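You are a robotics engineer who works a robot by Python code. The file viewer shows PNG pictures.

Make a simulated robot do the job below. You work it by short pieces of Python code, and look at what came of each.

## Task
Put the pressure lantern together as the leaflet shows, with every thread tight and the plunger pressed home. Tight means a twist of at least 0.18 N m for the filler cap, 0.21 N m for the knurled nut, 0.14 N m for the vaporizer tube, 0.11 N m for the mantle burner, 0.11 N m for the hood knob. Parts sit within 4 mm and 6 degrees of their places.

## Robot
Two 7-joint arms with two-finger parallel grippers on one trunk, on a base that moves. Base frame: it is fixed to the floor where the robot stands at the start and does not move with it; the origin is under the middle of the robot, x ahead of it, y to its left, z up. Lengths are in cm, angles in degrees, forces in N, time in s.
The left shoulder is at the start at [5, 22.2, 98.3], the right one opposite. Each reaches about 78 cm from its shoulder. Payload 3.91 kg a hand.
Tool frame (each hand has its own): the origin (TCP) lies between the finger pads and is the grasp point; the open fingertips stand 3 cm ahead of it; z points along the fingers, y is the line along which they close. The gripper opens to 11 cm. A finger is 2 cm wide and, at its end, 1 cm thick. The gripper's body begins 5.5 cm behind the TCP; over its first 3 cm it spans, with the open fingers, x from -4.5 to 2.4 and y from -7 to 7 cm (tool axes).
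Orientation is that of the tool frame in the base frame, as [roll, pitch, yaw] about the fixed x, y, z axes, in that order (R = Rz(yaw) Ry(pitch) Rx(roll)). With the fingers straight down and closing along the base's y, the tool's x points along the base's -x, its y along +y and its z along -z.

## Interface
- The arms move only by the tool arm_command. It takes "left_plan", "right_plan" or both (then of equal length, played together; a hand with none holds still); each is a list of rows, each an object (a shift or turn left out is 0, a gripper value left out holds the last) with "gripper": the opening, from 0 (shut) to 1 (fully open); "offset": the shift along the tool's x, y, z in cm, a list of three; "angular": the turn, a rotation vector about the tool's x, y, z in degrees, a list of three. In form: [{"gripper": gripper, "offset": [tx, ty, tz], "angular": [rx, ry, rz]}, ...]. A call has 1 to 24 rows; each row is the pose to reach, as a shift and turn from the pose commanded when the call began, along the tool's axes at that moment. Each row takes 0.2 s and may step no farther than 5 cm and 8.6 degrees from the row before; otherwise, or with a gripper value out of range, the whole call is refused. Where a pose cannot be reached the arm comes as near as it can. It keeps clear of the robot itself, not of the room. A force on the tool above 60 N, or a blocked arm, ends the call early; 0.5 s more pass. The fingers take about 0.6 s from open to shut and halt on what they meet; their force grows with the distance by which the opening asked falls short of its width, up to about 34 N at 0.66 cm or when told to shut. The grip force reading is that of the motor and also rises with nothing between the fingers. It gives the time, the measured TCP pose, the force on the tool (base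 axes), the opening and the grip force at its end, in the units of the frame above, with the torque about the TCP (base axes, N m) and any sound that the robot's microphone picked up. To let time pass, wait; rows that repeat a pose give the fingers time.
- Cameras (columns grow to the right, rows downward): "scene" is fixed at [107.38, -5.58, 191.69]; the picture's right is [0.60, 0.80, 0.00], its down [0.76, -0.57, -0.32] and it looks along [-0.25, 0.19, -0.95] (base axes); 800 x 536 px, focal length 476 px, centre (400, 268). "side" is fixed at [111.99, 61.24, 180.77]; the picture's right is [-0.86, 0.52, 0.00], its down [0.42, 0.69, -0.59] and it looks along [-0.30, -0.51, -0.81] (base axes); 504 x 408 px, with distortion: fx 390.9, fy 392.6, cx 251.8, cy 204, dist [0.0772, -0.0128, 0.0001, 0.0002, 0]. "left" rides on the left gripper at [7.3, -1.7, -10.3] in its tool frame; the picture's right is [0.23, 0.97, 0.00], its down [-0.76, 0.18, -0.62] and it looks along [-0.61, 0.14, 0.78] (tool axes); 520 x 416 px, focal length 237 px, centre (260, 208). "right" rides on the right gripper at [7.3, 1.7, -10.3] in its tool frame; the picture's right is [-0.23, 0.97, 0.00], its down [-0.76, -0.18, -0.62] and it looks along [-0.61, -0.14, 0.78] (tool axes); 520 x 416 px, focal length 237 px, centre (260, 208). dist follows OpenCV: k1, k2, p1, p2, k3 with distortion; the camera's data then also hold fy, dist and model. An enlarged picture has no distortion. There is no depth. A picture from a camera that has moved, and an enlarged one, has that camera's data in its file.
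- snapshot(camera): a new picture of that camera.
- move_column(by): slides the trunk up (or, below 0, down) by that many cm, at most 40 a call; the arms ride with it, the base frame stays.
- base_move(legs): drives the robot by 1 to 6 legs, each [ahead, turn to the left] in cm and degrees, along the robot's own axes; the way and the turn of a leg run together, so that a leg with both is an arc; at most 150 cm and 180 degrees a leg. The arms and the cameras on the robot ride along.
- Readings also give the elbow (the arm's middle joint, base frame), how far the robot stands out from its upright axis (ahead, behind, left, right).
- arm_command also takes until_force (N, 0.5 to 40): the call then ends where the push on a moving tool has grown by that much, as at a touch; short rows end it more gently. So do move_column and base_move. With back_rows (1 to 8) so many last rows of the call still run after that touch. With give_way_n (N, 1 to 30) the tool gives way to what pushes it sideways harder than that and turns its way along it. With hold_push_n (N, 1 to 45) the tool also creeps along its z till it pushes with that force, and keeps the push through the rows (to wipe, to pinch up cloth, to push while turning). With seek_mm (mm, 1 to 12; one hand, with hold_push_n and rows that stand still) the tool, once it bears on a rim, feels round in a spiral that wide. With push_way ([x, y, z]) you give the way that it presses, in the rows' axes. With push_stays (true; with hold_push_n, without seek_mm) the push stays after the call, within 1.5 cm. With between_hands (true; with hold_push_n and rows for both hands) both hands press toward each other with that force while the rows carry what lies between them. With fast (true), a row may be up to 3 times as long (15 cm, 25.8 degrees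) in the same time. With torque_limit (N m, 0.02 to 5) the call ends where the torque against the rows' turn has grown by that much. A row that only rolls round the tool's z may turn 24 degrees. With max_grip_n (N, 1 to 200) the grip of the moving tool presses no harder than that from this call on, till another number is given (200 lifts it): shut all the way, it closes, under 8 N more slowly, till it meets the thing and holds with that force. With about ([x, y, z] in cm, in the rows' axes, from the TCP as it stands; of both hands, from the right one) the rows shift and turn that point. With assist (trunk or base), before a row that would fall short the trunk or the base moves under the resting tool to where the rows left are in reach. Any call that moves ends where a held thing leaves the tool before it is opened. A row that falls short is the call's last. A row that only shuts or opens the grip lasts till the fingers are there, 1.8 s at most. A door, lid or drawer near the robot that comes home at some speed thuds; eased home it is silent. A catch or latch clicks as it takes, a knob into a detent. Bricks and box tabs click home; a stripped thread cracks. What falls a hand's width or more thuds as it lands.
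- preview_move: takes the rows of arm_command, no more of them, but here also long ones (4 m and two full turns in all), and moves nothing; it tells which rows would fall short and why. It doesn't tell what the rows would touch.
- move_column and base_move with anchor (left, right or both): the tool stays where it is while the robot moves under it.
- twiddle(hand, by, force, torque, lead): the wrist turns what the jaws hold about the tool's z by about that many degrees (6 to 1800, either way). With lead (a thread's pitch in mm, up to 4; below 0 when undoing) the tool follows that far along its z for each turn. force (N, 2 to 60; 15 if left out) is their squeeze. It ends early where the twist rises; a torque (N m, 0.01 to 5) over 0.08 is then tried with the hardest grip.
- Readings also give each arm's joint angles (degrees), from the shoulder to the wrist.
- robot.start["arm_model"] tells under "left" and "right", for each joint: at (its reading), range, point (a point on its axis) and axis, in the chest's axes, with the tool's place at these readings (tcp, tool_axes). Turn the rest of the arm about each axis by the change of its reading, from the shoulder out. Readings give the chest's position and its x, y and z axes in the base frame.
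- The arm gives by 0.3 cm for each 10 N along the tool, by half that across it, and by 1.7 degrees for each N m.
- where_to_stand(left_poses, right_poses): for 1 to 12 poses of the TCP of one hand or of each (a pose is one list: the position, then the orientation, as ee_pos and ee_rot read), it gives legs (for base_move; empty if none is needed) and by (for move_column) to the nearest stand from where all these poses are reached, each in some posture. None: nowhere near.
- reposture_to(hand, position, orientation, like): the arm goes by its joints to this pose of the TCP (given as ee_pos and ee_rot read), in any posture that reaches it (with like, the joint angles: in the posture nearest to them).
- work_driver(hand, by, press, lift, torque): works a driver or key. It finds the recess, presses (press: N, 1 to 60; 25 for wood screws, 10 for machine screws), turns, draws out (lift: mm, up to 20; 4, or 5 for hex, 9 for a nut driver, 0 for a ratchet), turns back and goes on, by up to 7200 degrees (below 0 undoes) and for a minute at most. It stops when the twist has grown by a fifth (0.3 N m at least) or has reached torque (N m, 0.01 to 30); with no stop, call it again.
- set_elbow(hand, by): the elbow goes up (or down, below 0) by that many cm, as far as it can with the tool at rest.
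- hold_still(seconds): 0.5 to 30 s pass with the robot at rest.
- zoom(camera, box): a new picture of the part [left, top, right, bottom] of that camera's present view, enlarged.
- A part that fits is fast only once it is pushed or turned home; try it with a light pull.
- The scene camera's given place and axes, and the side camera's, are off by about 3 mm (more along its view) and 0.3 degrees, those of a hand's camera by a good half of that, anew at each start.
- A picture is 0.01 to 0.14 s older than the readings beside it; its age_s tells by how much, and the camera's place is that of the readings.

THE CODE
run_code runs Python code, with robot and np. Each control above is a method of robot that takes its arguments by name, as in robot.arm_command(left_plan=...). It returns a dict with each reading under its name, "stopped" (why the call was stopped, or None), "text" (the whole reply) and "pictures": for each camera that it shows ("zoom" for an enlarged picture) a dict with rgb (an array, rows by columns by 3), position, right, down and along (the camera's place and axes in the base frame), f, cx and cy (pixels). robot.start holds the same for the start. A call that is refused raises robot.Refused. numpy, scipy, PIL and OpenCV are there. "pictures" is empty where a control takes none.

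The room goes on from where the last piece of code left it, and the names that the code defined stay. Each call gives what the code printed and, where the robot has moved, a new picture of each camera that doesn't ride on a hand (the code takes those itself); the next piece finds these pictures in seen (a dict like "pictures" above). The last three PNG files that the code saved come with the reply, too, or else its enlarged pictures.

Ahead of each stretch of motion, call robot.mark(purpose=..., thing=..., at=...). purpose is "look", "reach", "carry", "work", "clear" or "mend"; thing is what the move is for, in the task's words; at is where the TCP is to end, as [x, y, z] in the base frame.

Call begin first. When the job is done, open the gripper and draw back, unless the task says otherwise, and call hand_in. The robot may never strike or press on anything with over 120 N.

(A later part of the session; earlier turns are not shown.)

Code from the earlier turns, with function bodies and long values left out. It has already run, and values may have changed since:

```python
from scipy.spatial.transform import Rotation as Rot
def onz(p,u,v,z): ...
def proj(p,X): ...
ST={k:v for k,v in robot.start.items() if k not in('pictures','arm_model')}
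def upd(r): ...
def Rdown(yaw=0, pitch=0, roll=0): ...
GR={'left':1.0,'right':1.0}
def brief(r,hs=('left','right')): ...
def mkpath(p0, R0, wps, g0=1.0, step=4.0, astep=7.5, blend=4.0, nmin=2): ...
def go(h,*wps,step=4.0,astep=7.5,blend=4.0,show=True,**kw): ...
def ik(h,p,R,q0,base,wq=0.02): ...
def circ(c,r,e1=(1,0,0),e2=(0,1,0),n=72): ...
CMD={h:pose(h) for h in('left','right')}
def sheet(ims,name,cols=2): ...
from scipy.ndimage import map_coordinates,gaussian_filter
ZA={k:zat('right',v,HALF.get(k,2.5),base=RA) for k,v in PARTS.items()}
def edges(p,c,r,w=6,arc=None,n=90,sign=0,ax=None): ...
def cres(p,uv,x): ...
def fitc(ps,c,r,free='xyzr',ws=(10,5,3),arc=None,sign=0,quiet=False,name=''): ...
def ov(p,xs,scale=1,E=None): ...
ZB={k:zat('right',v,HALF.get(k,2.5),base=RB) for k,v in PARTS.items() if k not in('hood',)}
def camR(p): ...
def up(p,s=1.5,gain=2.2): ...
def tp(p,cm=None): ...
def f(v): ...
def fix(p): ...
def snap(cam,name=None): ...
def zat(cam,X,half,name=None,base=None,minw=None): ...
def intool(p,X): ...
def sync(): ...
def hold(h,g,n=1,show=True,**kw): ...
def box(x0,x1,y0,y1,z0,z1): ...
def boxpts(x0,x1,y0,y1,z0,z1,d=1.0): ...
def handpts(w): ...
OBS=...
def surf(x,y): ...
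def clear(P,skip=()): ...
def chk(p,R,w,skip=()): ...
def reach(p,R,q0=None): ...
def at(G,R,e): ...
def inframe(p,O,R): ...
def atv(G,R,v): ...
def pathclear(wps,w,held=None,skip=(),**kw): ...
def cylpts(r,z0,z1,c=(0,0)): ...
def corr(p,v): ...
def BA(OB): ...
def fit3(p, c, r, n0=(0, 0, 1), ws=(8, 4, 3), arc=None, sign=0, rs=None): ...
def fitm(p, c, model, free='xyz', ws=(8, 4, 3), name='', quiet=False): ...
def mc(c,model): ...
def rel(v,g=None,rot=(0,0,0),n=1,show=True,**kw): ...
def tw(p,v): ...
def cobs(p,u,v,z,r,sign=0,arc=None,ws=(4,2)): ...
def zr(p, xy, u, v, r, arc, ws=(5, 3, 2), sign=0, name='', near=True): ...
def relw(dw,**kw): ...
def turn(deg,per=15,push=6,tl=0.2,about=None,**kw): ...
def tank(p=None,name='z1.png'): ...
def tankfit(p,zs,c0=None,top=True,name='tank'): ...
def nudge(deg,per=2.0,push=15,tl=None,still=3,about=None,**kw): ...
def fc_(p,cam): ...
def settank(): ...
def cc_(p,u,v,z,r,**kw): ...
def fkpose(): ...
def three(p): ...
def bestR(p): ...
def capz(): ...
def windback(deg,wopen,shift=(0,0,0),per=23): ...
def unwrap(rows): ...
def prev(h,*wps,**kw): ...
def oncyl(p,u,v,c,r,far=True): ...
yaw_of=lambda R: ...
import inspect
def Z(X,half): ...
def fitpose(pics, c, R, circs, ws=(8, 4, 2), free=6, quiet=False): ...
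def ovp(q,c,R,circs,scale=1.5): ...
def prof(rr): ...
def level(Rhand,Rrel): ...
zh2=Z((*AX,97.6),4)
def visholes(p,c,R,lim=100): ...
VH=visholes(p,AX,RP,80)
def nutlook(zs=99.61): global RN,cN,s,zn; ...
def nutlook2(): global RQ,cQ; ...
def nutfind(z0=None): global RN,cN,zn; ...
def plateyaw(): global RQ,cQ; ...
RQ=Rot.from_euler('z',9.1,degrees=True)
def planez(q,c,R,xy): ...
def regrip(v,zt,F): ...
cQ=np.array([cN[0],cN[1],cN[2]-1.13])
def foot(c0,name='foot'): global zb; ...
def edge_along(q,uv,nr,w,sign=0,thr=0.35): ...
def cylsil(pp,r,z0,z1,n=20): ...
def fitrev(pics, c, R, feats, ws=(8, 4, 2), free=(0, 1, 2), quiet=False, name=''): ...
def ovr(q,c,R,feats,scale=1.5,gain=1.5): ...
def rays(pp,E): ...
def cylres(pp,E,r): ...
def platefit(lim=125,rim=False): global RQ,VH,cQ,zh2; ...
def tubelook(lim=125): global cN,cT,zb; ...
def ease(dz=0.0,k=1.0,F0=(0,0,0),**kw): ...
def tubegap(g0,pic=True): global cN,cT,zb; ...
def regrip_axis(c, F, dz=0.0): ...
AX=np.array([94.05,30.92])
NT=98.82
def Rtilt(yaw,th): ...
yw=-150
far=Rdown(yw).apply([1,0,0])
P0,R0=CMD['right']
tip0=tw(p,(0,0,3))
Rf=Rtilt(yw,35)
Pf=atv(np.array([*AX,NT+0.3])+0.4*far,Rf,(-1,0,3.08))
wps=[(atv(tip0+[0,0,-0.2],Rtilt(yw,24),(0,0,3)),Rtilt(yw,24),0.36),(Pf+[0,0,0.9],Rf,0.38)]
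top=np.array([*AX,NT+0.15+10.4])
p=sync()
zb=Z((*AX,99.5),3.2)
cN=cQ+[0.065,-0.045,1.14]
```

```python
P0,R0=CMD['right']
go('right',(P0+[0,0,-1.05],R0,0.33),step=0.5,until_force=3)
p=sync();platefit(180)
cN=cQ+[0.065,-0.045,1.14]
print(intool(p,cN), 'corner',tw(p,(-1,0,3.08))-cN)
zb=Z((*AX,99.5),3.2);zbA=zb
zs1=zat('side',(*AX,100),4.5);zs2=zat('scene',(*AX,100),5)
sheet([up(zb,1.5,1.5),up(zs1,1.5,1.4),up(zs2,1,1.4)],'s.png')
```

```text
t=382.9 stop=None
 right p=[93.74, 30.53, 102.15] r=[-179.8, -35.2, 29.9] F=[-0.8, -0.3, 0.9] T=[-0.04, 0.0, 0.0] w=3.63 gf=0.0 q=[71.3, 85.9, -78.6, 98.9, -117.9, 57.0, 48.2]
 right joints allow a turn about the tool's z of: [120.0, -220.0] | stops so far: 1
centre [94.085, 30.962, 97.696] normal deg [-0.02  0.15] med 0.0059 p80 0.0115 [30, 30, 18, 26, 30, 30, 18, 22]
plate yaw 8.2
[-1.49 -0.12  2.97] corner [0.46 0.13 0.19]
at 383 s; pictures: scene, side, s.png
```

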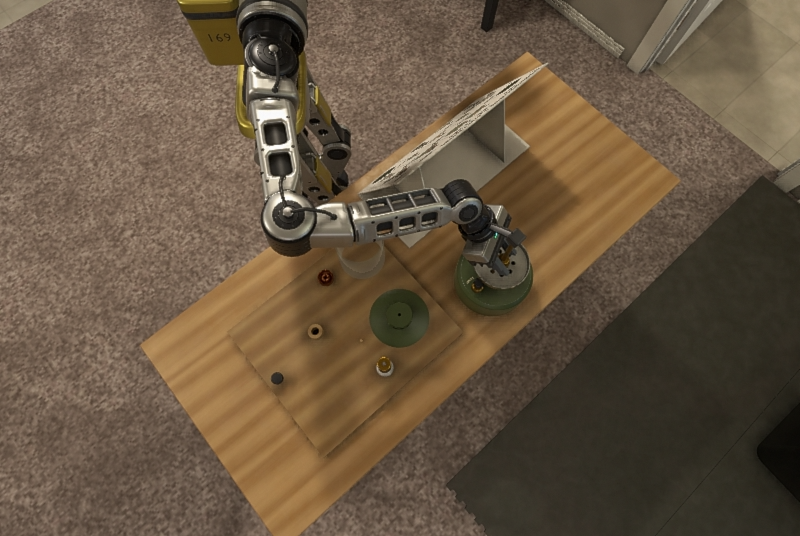

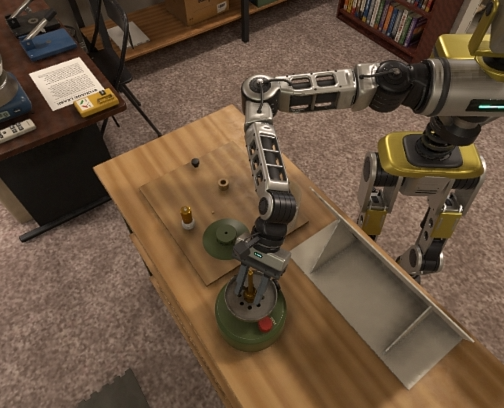

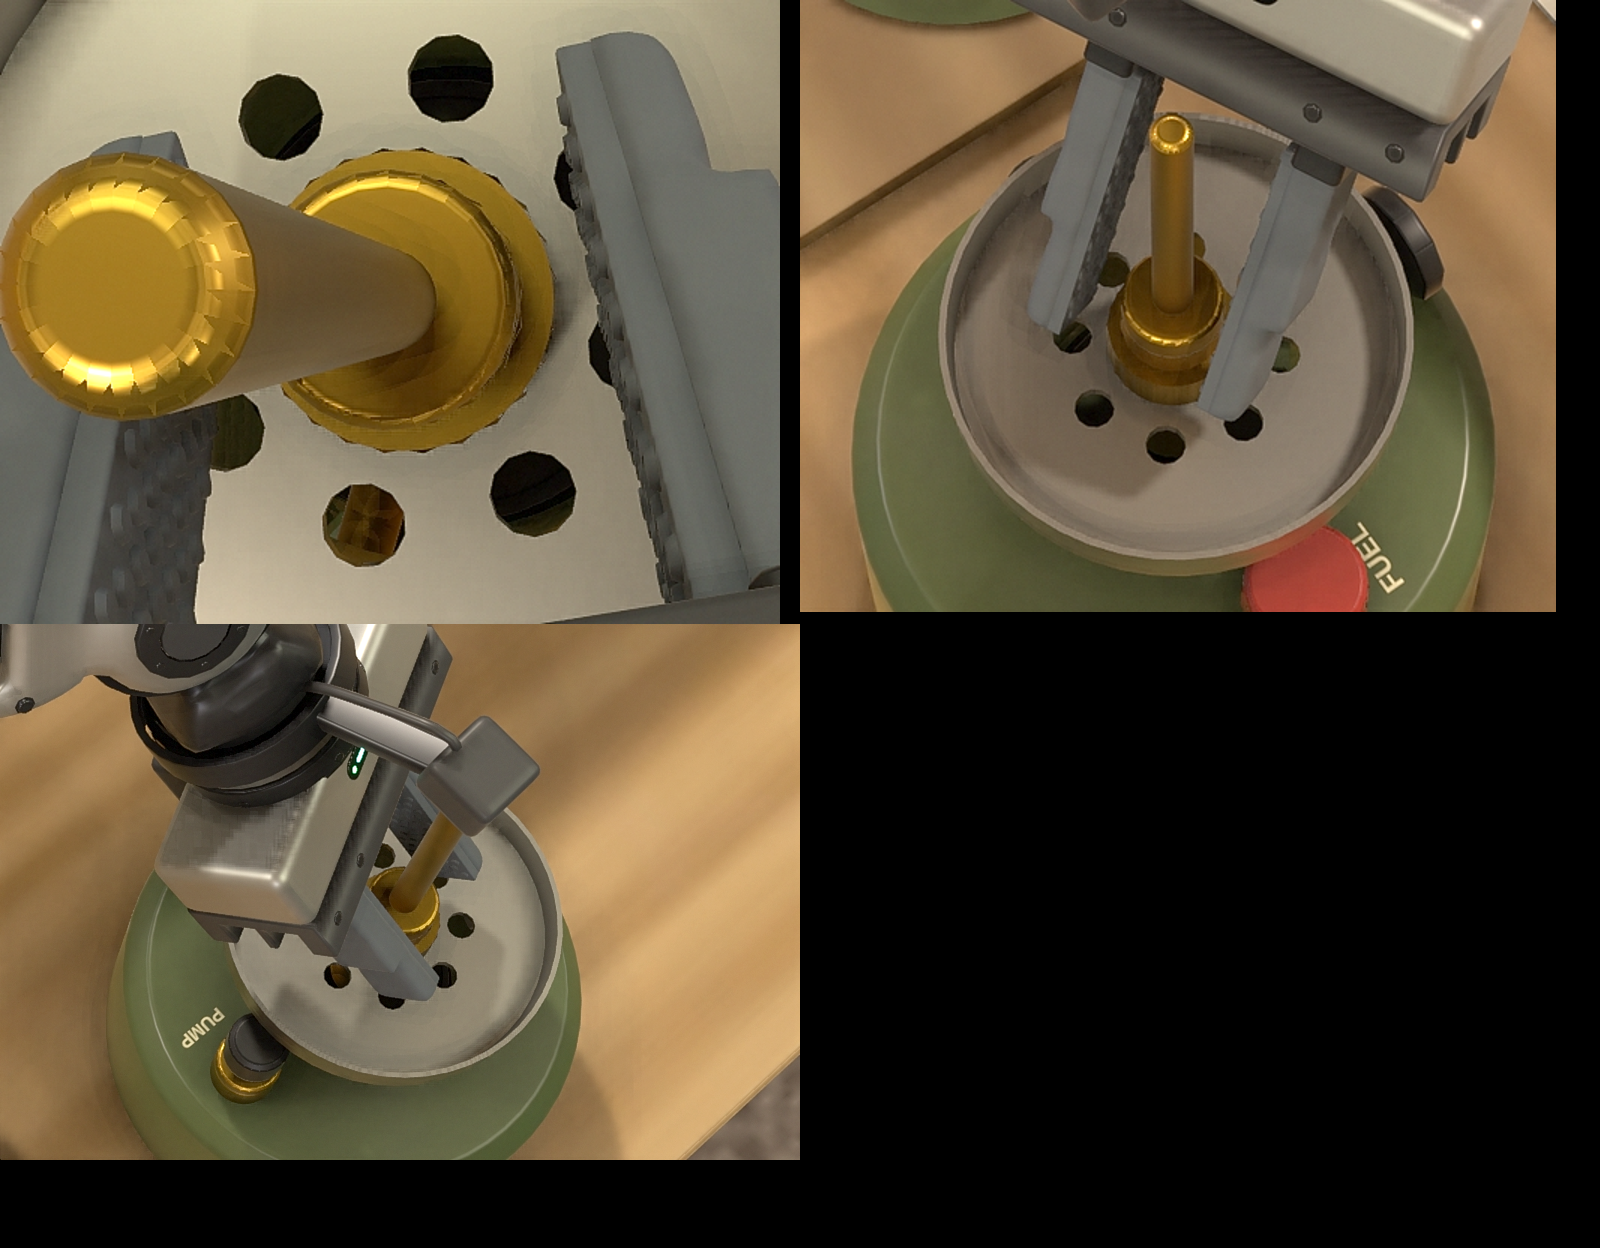

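```python
robot.mark(purpose='work',thing='vaporizer tube',at=[float(v) for v in p['tcp']])
o=p['Rt'].inv().apply([0,0,0.1])+[0,-0.1,0];o=[float(v) for v in o]
r=upd(robot.arm_command(right_plan=[{'offset':o},{'offset':o,'gripper':0.0}],max_grip_n=200));GR['right']=0.0;brief(r,('right',))
p=sync();platefit(180);cN=cQ+[0.065,-0.045,1.14]
print('corner',tw(p,(-1,0,3.08))-cN)
def axtorque():
    F=np.array(ST['right_wrist_force']);T=np.array(ST['right_ft_torque']);d=(p['tcp']-cN)/100
    return T[2]+d[0]*F[1]-d[1]*F[0]
print('axis torque',axtorque())
def orbit(deg,per=1.5,push=4,tl=0.4,still=2):
    dn=p['Rt'].inv().apply([0,0,-1]);ab=intool(p,cN+[0,0,1]);n=int(np.ceil(deg/per))
    rows=[{'angular':[float(x) for x in dn*deg*min(k+1,n)/n]} for k in range(n+still)]
    r=upd(robot.arm_command(right_plan=rows,about=[float(x) for x in ab],hold_push_n=push,push_way=[float(x) for x in dn],torque_limit=tl));brief(r,('right',));return r
zbA=Z((*AX,99.5),3.2)
r=orbit(5)
p=sync();platefit(180);cN=cQ+[0.065,-0.045,1.14]
print('corner',tw(p,(-1,0,3.08))-cN,'axis torque',axtorque())
zb=Z((*AX,99.5),3.2)
sheet([up(zbA,1.5,1.5),up(zb,1.5,1.5)],'s.png')
```

```text
t=384.1 stop=None
 right p=[93.67, 30.59, 102.24] r=[-179.8, -35.0, 29.8] F=[-1.4, -1.5, -0.9] T=[0.03, 0.03, -0.03] w=2.42 gf=34.2 q=[71.4, 85.8, -78.5, 99.0, -117.9, 57.3, 48.3]
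 right joints allow a turn about the tool's z of: [120.0, -220.0] | stops so far: 1
centre [94.023, 30.866, 97.769] normal deg [0.44 0.05] med 0.0062 p80 0.0125 [28, 30, 15, 23, 30, 21, 6, 13]
plate yaw 8.4
corner [0.36 0.21 0.25]
axis torque -0.02692771523353806
t=385.6 stop=None
 right p=[93.63, 30.69, 102.29] r=[180.0, -35.4, 25.2] F=[0.9, -0.9, 4.1] T=[-0.07, -0.16, 0.05] w=2.34 gf=33.5 q=[71.2, 84.5, -78.2, 99.4, -121.4, 60.4, 55.0]
 right joints allow a turn about the tool's z of: [110.0, -220.0] | stops so far: 1
centre [94.038, 30.958, 97.714] normal deg [ 0.33 -0.37] med 0.0058 p80 0.0111 [30, 29, 8, 18, 30, 17, 4, 12]
plate yaw 8.4
corner [0.47 0.21 0.22] axis torque 0.055529131189631716
at 386 s; pictures: scene, side, s.png
```

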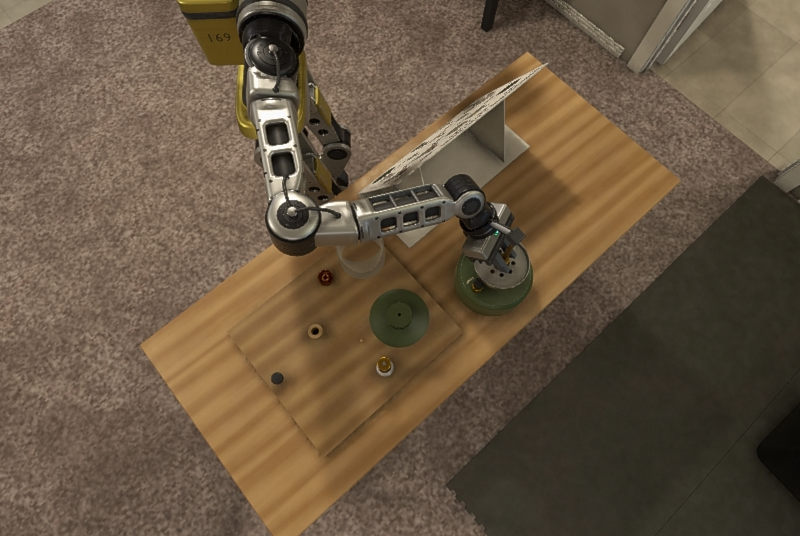

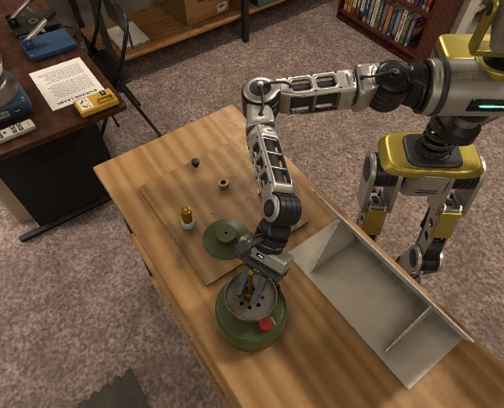

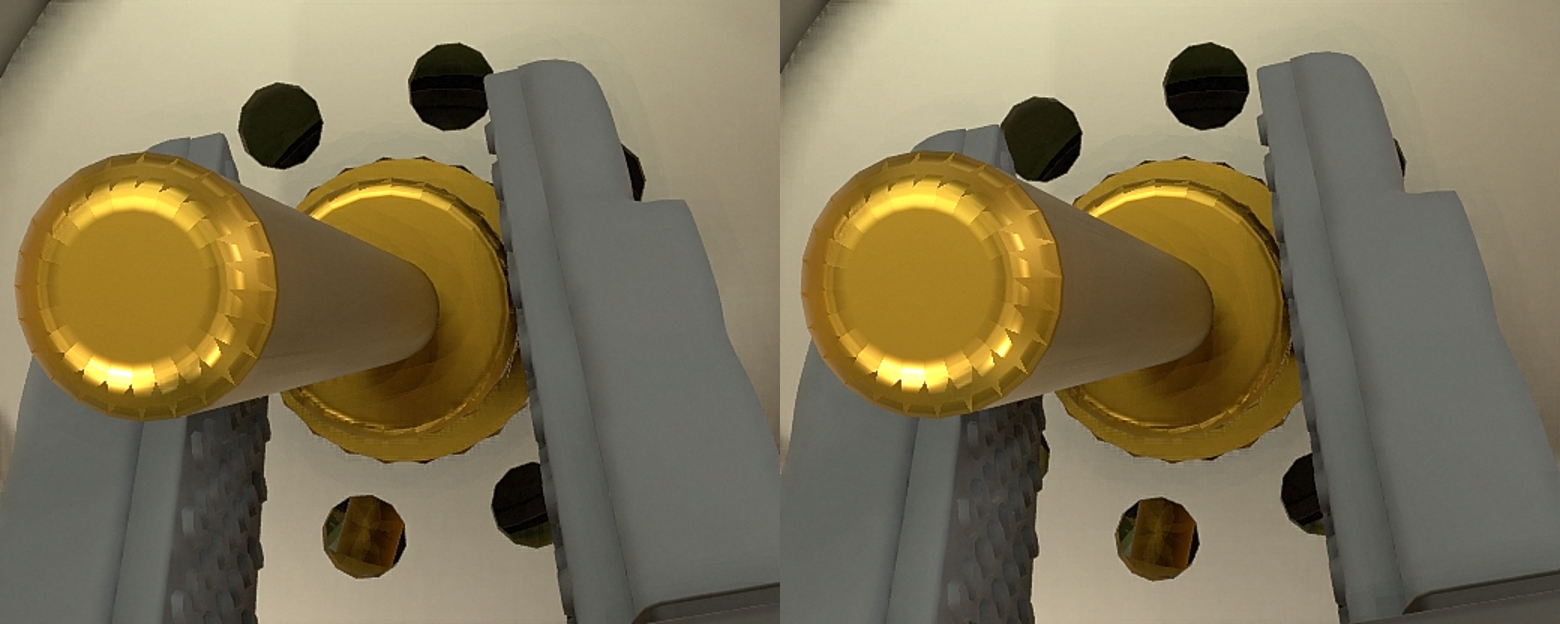

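```python
def tubeangle():
    # facet phase of the tube's tip, in the room's frame
    q=Z((cN[0],cN[1],cN[2]+10.5),0.8)
    c=fitc(q,(cN[0],cN[1],cN[2]+10.35),0.485,free='xy',arc=(100,260),ws=(40,20,8,4),quiet=True)
    a=np.radians(np.arange(0,360,0.5));g=q['rgb'].astype(float).sum(2);v=0
    for rr in(0.42,0.44,0.46):
        uv=proj(q,np.stack([c[0]+rr*np.cos(a),c[1]+rr*np.sin(a),c[2]+0.07+0*a],1));v=v+map_coordinates(g,[uv[:,1]-.5,uv[:,0]-.5],order=1,mode='nearest')
    v=v-gaussian_filter(v,20,mode='wrap');F=[(v*np.exp(1j*k*a)).sum() for k in range(12,40)]
    k=int(np.argmax(np.abs(F)))+12
    print('facets',k,'phase',round(np.degrees(np.angle(F[k-12]))/k,1),'phase24',round(np.degrees(np.angle(F[24-12]))/24,1));return q
qa=tubeangle()
r=orbit(5,tl=0.3)
p=sync();platefit(180);cN=cQ+[0.065,-0.045,1.14]
print('corner',tw(p,(-1,0,3.08))-cN,'axis torque',axtorque())
qb=tubeangle()
zbA=zb;zb=Z((*AX,99.5),3.2)
sheet([up(zbA,1.5,1.5),up(zb,1.5,1.5)],'s.png')
```

```text
facets 24 phase -6.1 phase24 -6.1
t=387.3 stop=None
 right p=[93.63, 30.74, 102.27] r=[180.0, -35.4, 20.5] F=[0.7, -1.8, 4.0] T=[-0.01, -0.09, 0.12] w=2.39 gf=34.4 q=[71.2, 83.1, -77.9, 99.4, -123.8, 63.8, 60.7]
 right joints allow a turn about the tool's z of: [110.0, -230.0] | stops so far: 1
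centre [93.999, 30.969, 97.812] normal deg [-0.39 -0.  ] med 0.0061 p80 0.0188 [30, 27, 11, 21, 30, 20, 1, 12]
plate yaw 8.3
corner [0.51 0.18 0.21] axis torque 0.1283971578694459
facets 25 phase 3.2 phase24 -6.6
at 387 s; pictures: scene, side, s.png
```

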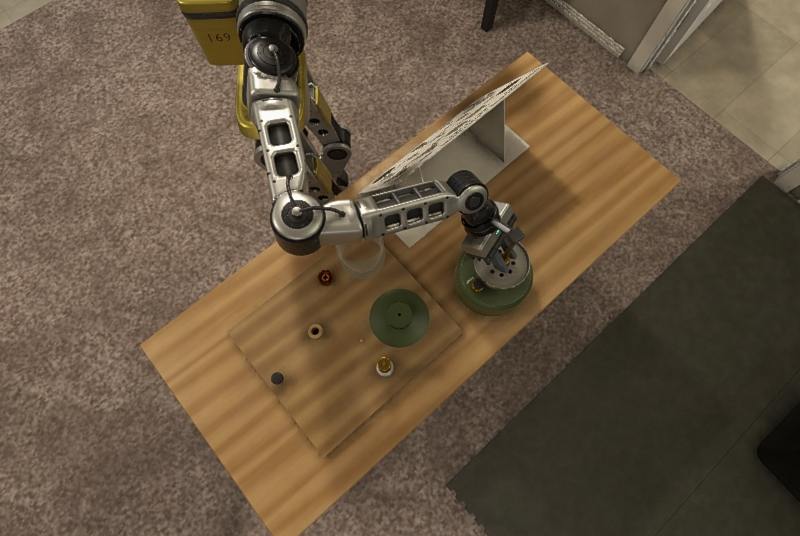

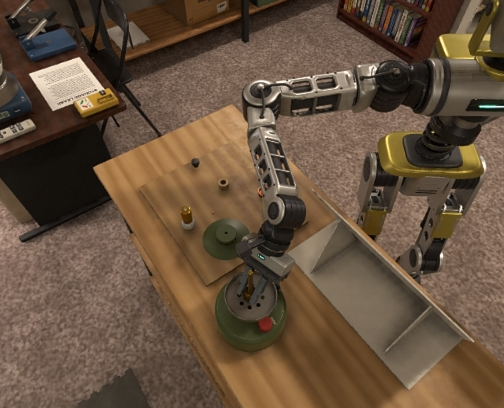

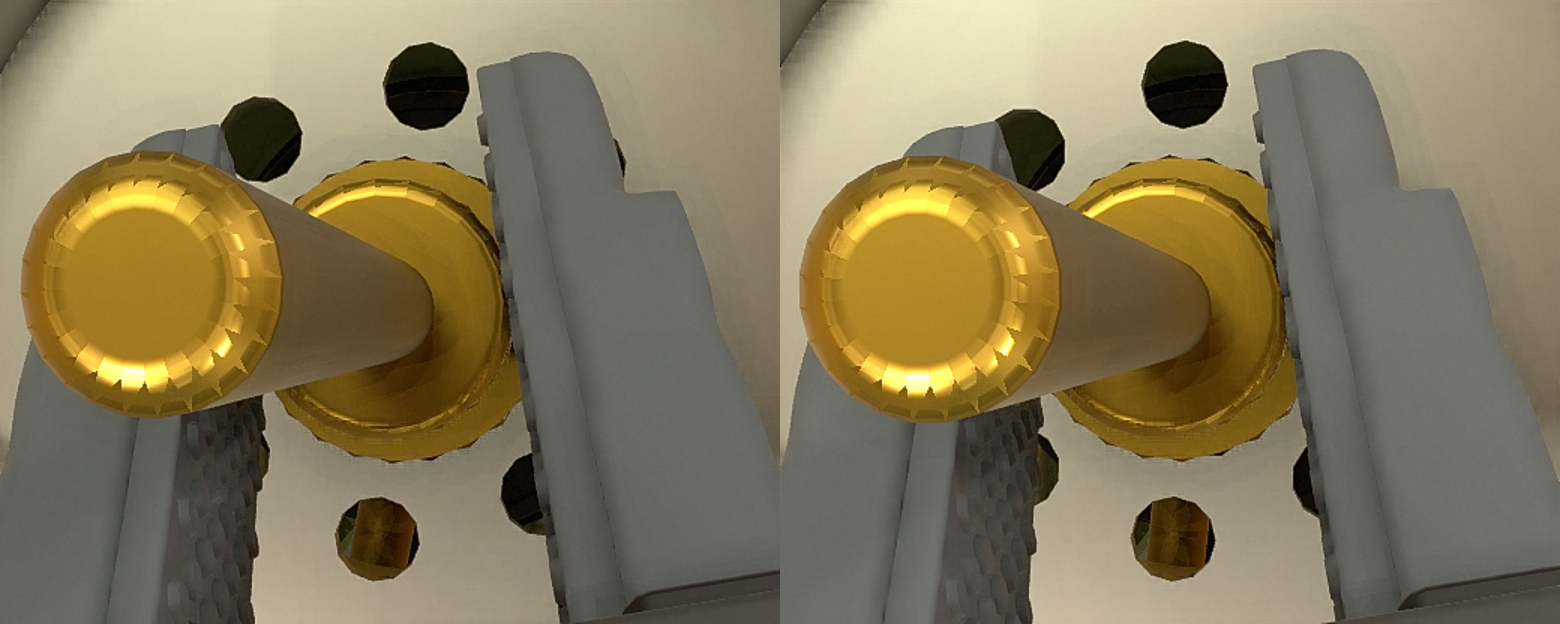

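```python
def tiny(deg):
    dn=p['Rt'].inv().apply([0,0,-1]);ab=intool(p,cN+[0,0,1])
    r=upd(robot.arm_command(right_plan=[{'angular':[float(x) for x in dn*deg]}],about=[float(x) for x in ab]))
    t=axtorque();print(r['time'],'yaw',r['right_ee_rot'][2],'F',r['right_wrist_force'],'T',r['right_ft_torque'],'w',r['right_gripper_width'],'axis %.3f'%t);return t
for k in range(8):
    t=tiny(0.4)
    if t>0.23: break
p=sync();platefit(180);cN=cQ+[0.065,-0.045,1.14]
qb=tubeangle()
zbA=zb;zb=Z((*AX,99.5),3.2)
sheet([up(zbA,1.5,1.5),up(zb,1.5,1.5)],'s.png')
```

```text
387.7 yaw 20.0 F [0.5, -2.4, 3.1] T [-0.16, 0.01, 0.21] w 2.39 axis 0.221
388.1 yaw 19.4 F [-0.5, -0.4, 4.2] T [-0.09, -0.06, 0.2] w 2.39 axis 0.201
388.5 yaw 19.2 F [0.3, -1.3, 4.0] T [-0.08, 0.03, 0.19] w 2.39 axis 0.196
389.0 yaw 18.3 F [1.3, -0.9, 4.0] T [-0.19, -0.08, 0.19] w 2.39 axis 0.196
389.4 yaw 18.3 F [0.4, -1.3, 3.3] T [-0.14, -0.15, 0.19] w 2.39 axis 0.196
389.8 yaw 18.1 F [0.4, -1.1, 2.8] T [-0.06, -0.1, 0.23] w 2.39 axis 0.235
centre [94.033, 30.769, 97.761] normal deg [ 0.66 -0.22] med 0.0066 p80 0.0152 [30, 26, 13, 22, 30, 20, 0, 11]
plate yaw 8.4
facets 24 phase 7.0 phase24 7.0
at 390 s; pictures: scene, side, s.png
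```

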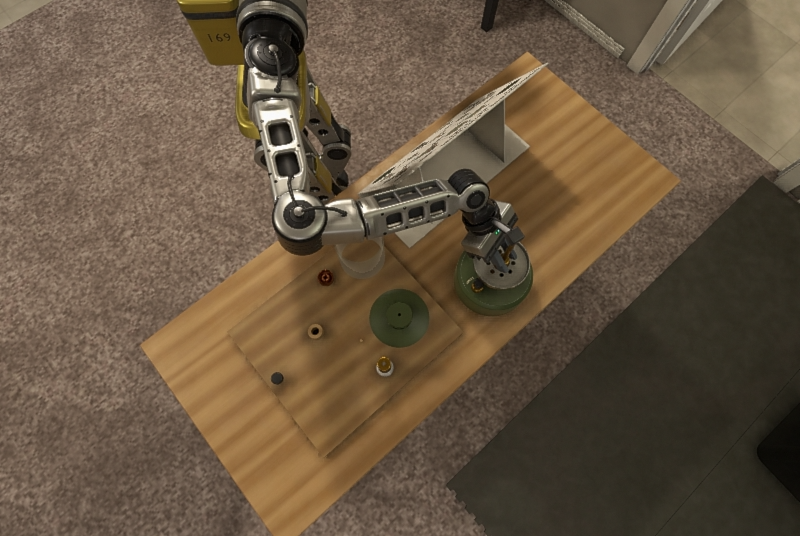

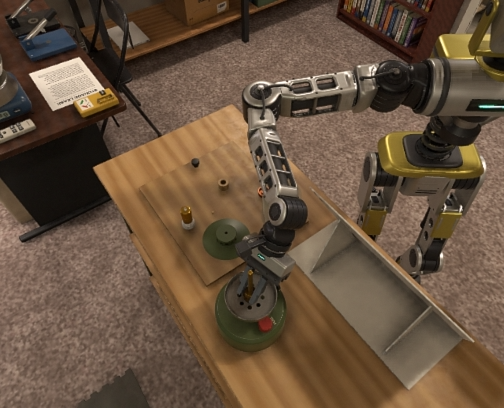

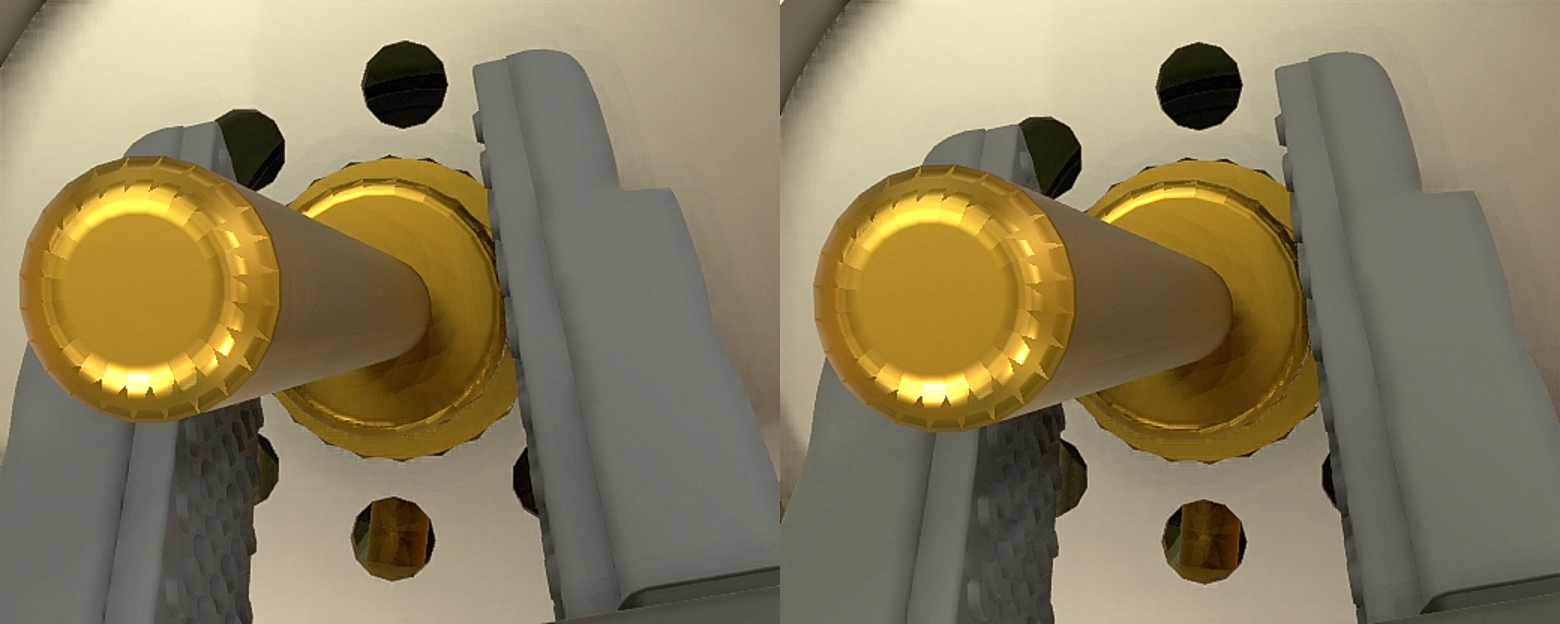

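```python
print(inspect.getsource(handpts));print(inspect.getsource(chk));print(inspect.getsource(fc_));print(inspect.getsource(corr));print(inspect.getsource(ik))
print(type(ZA),list(ZA.keys()) if isinstance(ZA,dict) else len(ZA), type(ZB),list(ZB.keys()) if isinstance(ZB,dict) else len(ZB))
ims=[]
for cam in('side','scene'):
    q=zat(cam,(71.5,7,91),10);ims.append(up(q,1.4 if cam=='side' else 1,1.3))
sheet(ims,'s.png')
```

```text
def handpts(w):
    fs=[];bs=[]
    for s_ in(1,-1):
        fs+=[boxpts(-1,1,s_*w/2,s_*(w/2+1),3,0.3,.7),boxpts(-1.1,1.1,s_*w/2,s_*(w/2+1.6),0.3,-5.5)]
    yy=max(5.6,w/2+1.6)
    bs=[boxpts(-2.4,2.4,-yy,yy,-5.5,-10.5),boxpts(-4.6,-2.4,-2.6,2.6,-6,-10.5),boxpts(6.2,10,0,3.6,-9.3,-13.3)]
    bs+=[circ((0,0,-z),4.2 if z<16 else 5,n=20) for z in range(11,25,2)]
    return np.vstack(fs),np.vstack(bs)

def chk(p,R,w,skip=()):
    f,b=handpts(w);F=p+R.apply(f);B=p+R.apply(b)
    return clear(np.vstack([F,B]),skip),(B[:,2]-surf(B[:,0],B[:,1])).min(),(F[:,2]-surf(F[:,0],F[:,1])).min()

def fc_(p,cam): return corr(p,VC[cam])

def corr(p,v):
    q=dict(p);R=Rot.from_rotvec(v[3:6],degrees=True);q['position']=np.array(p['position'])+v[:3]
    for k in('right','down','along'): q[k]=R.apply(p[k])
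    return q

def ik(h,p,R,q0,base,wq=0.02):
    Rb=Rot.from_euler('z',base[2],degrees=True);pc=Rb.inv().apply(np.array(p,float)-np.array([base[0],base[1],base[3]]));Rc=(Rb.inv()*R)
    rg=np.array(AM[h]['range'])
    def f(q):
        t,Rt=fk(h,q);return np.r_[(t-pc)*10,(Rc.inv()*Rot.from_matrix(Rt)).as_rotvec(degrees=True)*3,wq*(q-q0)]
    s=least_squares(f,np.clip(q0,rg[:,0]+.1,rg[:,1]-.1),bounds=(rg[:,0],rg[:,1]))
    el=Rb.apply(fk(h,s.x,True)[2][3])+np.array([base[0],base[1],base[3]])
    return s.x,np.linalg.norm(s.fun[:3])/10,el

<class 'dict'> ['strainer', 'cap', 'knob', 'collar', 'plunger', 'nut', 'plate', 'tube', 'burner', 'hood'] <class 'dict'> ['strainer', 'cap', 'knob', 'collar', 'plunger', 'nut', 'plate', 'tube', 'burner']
at 390 s; pictures: s.png
```

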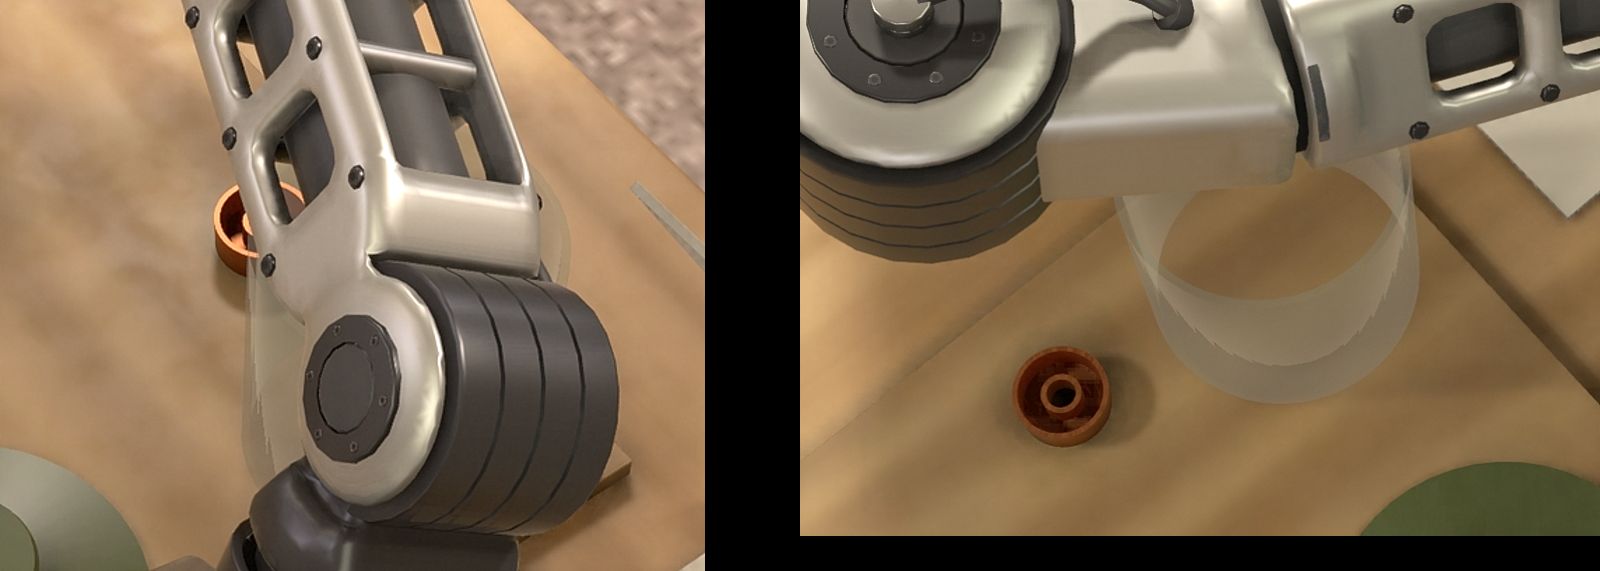

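```python
qs=zat('scene',(71.5,7,91),10);qc=fc_(qs,'scene')
c0=onz(qc,1061-800,394,87.4);print(c0)
cu=fitc(qc,c0,1.75,free='xyr',arc=(70,290),name='cup top',ws=(6,3))
gb=fitc(qc,(72,11,85.9),5.3,free='xyr',arc=(-80,80),name='glass bottom',ws=(25,12,6,3))
ov(qc,[cu,gb,[gb[0],gb[1],97,gb[3]],[gb[0],gb[1],98,gb[3]],[gb[0],gb[1],99,gb[3]]],1.5).save('o.png')
```

```text
[71.1   0.52 87.4 ]
cup top x 71.016 y 0.541 z 87.400 r 1.634 n [55] med 0.004
glass bottom x 71.777 y 10.362 z 85.900 r 5.301 n [40] med 0.002
at 390 s; pictures: o.png
```

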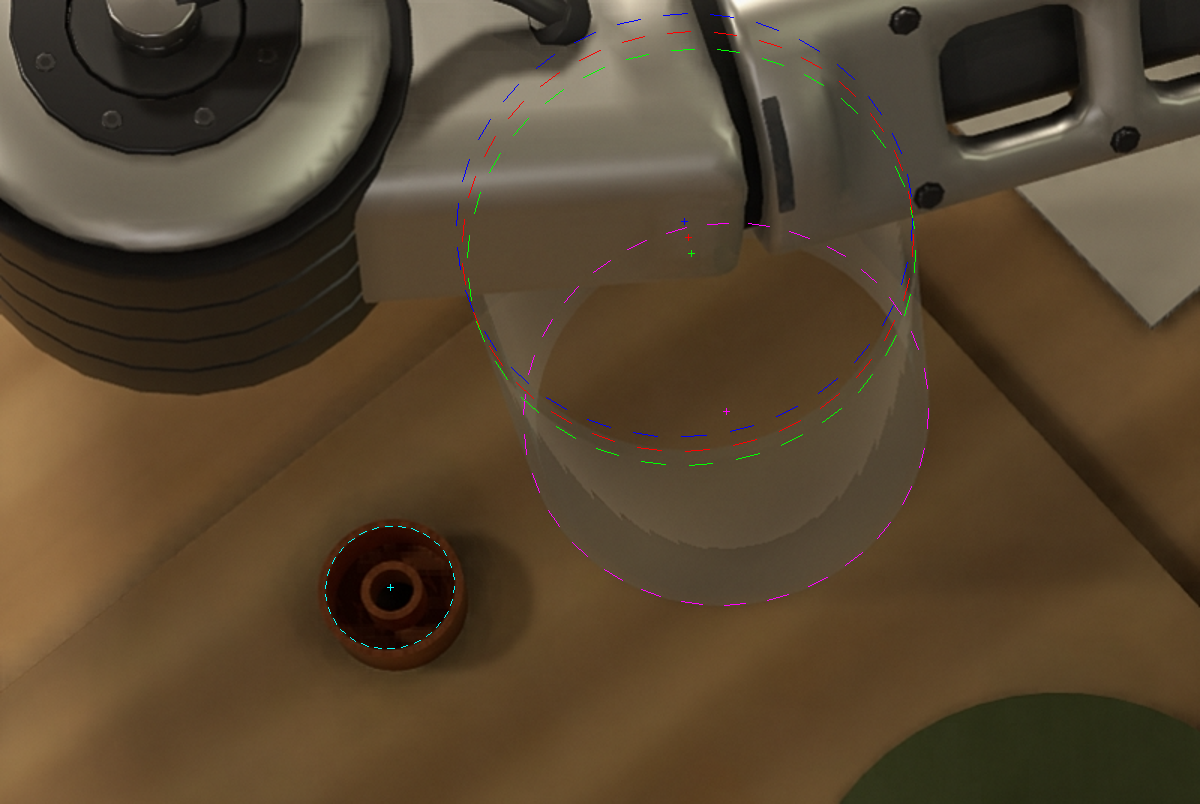

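```python
CU=np.array([71.05,0.55,87.4])
OBS['glass']=(71.8,10.36,5.35,97.8);OBS['cup']=(71.05,0.55,1.85,87.5)
OBS['tubeon']=(AX[0],AX[1],0.5,109.45);OBS['footon']=(AX[0],AX[1],1.3,100.5)
base=(24.05,20.6,56.5,121.5)
q0=np.array([84.6,126.8,-116.4,104.1,-94.6,59.3,-20])
for yw_ in(-75,-90,-105,-120,-135,-150):
    R_=Rtilt(yw_,35);f_=Rdown(yw_).apply([1,0,0])
    P_=atv(np.array([CU[0],CU[1],86.15])+0.4*f_,R_,(-1,0,3.08))
    q,e,el=ik('right',P_,R_,q0,base)
    print(yw_,P_.round(1),chk(P_,R_,5,skip=('cup',)),chk(P_+[0,0,5],R_,5,skip=('cup',))[0],q.round(0),round(e,2),el.round(0))
```

```text
-75 [71.2  0.  89.2] ((np.float64(1.9430370644565027), 'glass'), np.float64(5.473025391280288), np.float64(0.16553216354311928)) (np.float64(1.9430370644565027), 'glass') [ 105.  147. -120.  101.  -71.   74.  -99.] 0.0 [ 47. -16. 114.]
-90 [71.   0.  89.2] ((np.float64(2.6610604003714418), 'glass'), np.float64(5.473025391280288), np.float64(0.16553216354311928)) (np.float64(2.6610604003714418), 'glass') [  93.  147. -123.  106.  -61.   56.  -93.] 0.0 [ 47. -17. 119.]
-105 [70.9  0.  89.2] ((np.float64(2.357965008540086), 'glass'), np.float64(5.473025391280288), np.float64(0.16553216354311928)) (np.float64(2.357965008540086), 'glass') [  84.  147. -126.  111.  -53.   38.  -87.] 0.0 [ 47. -17. 123.]
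-120 [70.8  0.1 89.2] ((np.float64(1.569656191515632), 'glass'), np.float64(5.473025391280288), np.float64(0.16553216354311928)) (np.float64(1.569656191515632), 'glass') [  77.  147. -129.  117.  -50.   22.  -78.] 0.0 [ 47. -17. 126.]
-135 [70.7  0.2 89.2] ((np.float64(0.848278598513974), 'glass'), np.float64(6.103959471266435), np.float64(0.16553216354311928)) (np.float64(0.848278598513974), 'glass') [  74.  147. -131.  123.  -69.    8.  -47.] 0.0 [ 47. -17. 127.]
-150 [70.6  0.3 89.2] ((np.float64(0.48433952662951274), 'glass'), np.float64(6.323025391280282), np.float64(0.16553216354311928)) (np.float64(0.48433952662951274), 'glass') [  54.  133. -132.  129.  -53.  -20.  -41.] 0.0 [ 55. -14. 132.]
at 390 s; pictures: none, as the robot has not moved
```

```python
for k,y_ in enumerate(np.arange(20.4,62,2.5)): OBS['leaf%d'%k]=(72.3-0.082*(y_-20.4),y_,1.5,111.3)
yc=-100
Rc=Rtilt(yc,35);fcup=Rdown(yc).apply([1,0,0])
Pc=atv(np.array([CU[0],CU[1],86.15])+0.4*fcup,Rc,(-1,0,3.08))
P0,R0=CMD['right']
wpsC=[(P0+R0.apply([0,0,-3]),R0,0.38),(P0+R0.apply([0,0,-7.5])+[0,-0.5,-0.5],Rtilt(-157,35),0.4),((80,13,107),Rtilt(-122,35),0.45),(Pc+[0.5,0,13.5],Rtilt(yc-2,35),0.47),(Pc+[0,0,4],Rc,0.47)]
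print(prev('right',*wpsC,blend=2.5))
for P_,R_,g_ in mkpath(P0,R0,wpsC,0.38,blend=2.5):
    print(P_.round(1),chk(P_,R_,g_*11,skip=('plate','collar','stem','nutp','footon'))[0])
```

```text
15 rows: right hand would fall short: row 10, 11 (row 10: joint 2 at its end (1 is at the shoulder); short by 2.5 cm and 3.0 degrees; another posture of the arm reaches the last pose; with assist the robot looks for a place from which the rows are in reach)
False
[ 92.6  30.2 103.7] (np.float64(1.3702211705688907), 'tubeon')
[ 90.5  29.2 106.6] (np.float64(1.8111410099043068), 'tubeon')
[ 88.4  26.8 107.7] (np.float64(3.991946718089565), 'tubeon')
[ 86.5  23.6 107.5] (np.float64(3.831455454474654), 'leaf0')
[ 84.5  20.4 107.4] (np.float64(2.483512165783758), 'leaf0')
[ 82.6  17.3 107.2] (np.float64(2.7074148384891004), 'leaf0')
[ 80.6  14.1 107. ] (np.float64(3.986695691940398), 'leaf0')
[ 78.7  11.  106.3] (np.float64(5.504101078585691), 'glass')
[ 76.7   7.9 105.3] (np.float64(4.504290579643623), 'glass')
[ 74.6   4.9 104.3] (np.float64(3.5044800807015406), 'glass')
[ 72.6   1.8 103.3] (np.float64(3.084918725669447), 'glass')
[ 71.4   0.1 101.1] (np.float64(2.718377923738654), 'glass')
[71.2  0.  97.4] (np.float64(2.4912748733665717), 'glass')
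[71.   0.  94.6] (np.float64(2.5750167230416015), 'glass')
[71.   0.  93.2] (np.float64(2.6152861704864057), 'glass')
at 390 s; pictures: scene, side
```

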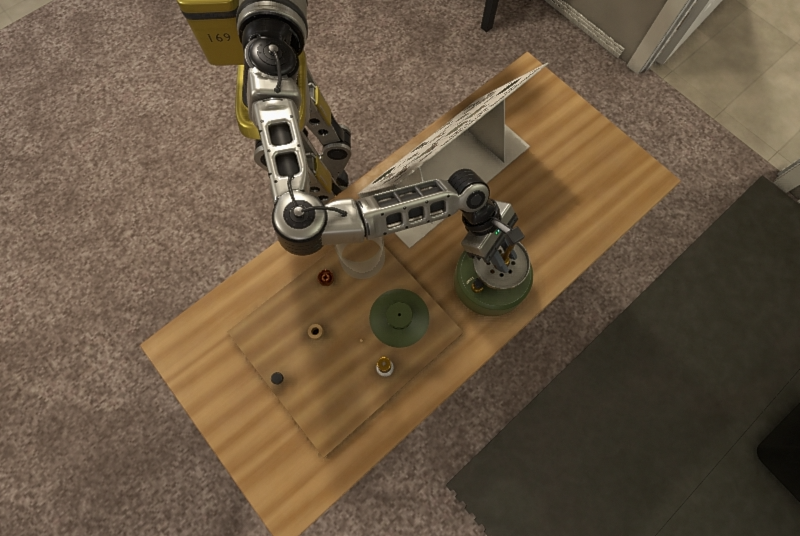

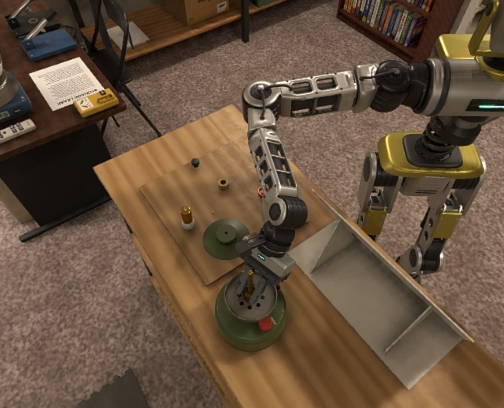

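```python
for yc in(-100,-88,-75):
  for via in [((84,14,105),(80,0,98)),((84,14,104),(79,-1,95.5))]:
    Rc=Rtilt(yc,35);fcup=Rdown(yc).apply([1,0,0])
    Pc=atv(np.array([CU[0],CU[1],86.15])+0.4*fcup,Rc,(-1,0,3.08))
    wpsC=[(P0+R0.apply([0,0,-3]),R0,0.38),(P0+R0.apply([0,0,-7.0])+[0,-0.5,-0.5],Rtilt(-157,35),0.4),(via[0],Rtilt(-122,35),0.45),(via[1],Rtilt(yc-3,35),0.47),(Pc+[0,0,4],Rc,0.47),(Pc,Rc,0.47)]
    ok=prev('right',*wpsC,blend=2.5)
    print(yc,via,ok,min((chk(P_,R_,g_*11,skip=('plate','collar','stem','nutp','footon','cup','tubeon'))[0] for P_,R_,g_ in mkpath(P0,R0,wpsC,0.38,blend=2.5))))
```

```text
16 rows: every row is in reach
-100 ((84, 14, 105), (80, 0, 98)) True (np.float64(1.8232152586488581), 'glass')
16 rows: every row is in reach
-100 ((84, 14, 104), (79, -1, 95.5)) True (np.float64(1.473417456820288), 'glass')
16 rows: every row is in reach
-88 ((84, 14, 105), (80, 0, 98)) True (np.float64(1.7813853876484504), 'glass')
16 rows: every row is in reach
-88 ((84, 14, 104), (79, -1, 95.5)) True (np.float64(1.3194914934428397), 'glass')
18 rows: every row is in reach
-75 ((84, 14, 105), (80, 0, 98)) True (np.float64(1.7168735346235884), 'glass')
17 rows: every row is in reach
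-75 ((84, 14, 104), (79, -1, 95.5)) True (np.float64(1.2141546924238318), 'glass')
at 390 s; pictures: scene, side
```

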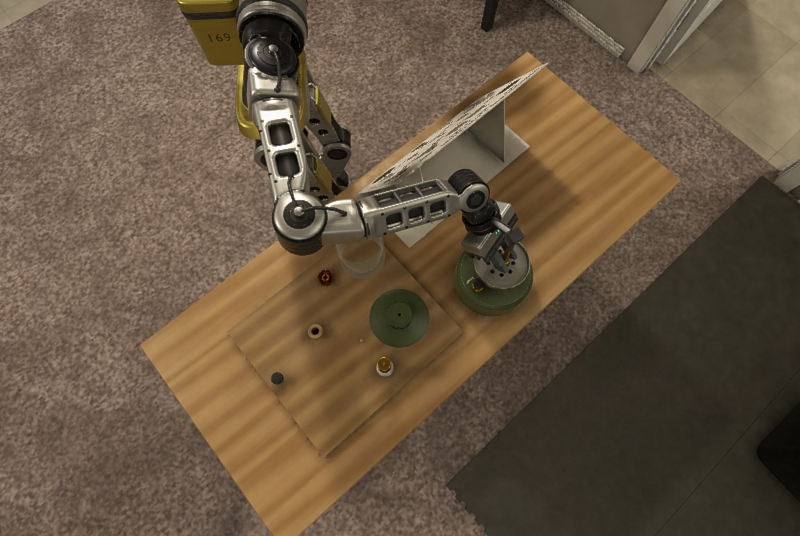

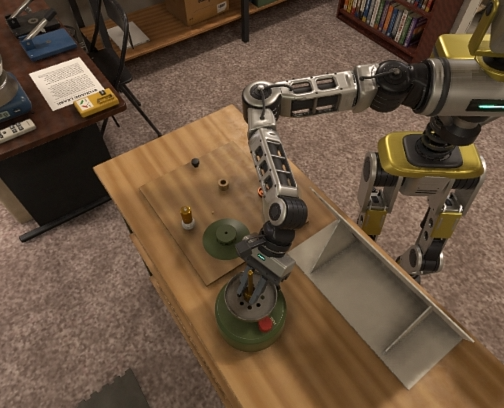

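```python
yc=-88
Rc=Rtilt(yc,35);fcup=Rdown(yc).apply([1,0,0])
Pc=atv(np.array([CU[0],CU[1],86.15])+0.4*fcup,Rc,(-1,0,3.08))
robot.mark(purpose='clear',thing='vaporizer tube',at=[float(v) for v in P0+R0.apply([0,0,-7.0])])
o=[float(v) for v in R0.inv().apply([0,0,0.2])]
r=upd(robot.arm_command(right_plan=[{'offset':o,'gripper':0.38}]));GR['right']=0.38
p=sync();P0,R0=CMD['right']
wpsC=[(P0+R0.apply([0,0,-3]),R0,0.38),(P0+R0.apply([0,0,-7.0])+[0,-0.5,-0.5],Rtilt(-157,35),0.4),((85,14,105),Rtilt(-122,35),0.45),((80.5,-1.5,98.5),Rtilt(yc-3,35),0.47),(Pc+[0,-0.3,3.2],Rc,0.47)]
ok=prev('right',*wpsC,blend=2.5)
print(min((chk(P_,R_,g_*11,skip=('plate','collar','stem','nutp','footon','cup','tubeon'))[0] for P_,R_,g_ in mkpath(P0,R0,wpsC,0.38,blend=2.5))))
if ok:
    robot.mark(purpose='reach',thing='preheat cup',at=[float(v) for v in Pc])
    go('right',*wpsC,blend=2.5)
    print(ST['right_elbow'])
    p=sync()
    zc=Z(CU-[0,0,0.5],2.6)
    sheet([up(p,1.5,1.5),up(zc,1.5,1.8)],'s.png')
```

```text
16 rows: every row is in reach
(np.float64(2.8700618513365104), 'glass')
t=394.2 stop=None
 right p=[70.93, -0.13, 92.6] r=[-179.9, -34.9, 91.9] F=[0.5, 0.0, -0.2] T=[0.0, -0.01, 0.01] w=5.07 gf=0.1 q=[81.6, 143.9, -119.1, 108.4, -51.1, 52.4, -98.0]
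 right joints allow a turn about the tool's z of: [350.0, -80.0] | stops so far: 1
[48.28, -17.33, 124.87]
at 394 s; pictures: scene, side, s.png
```

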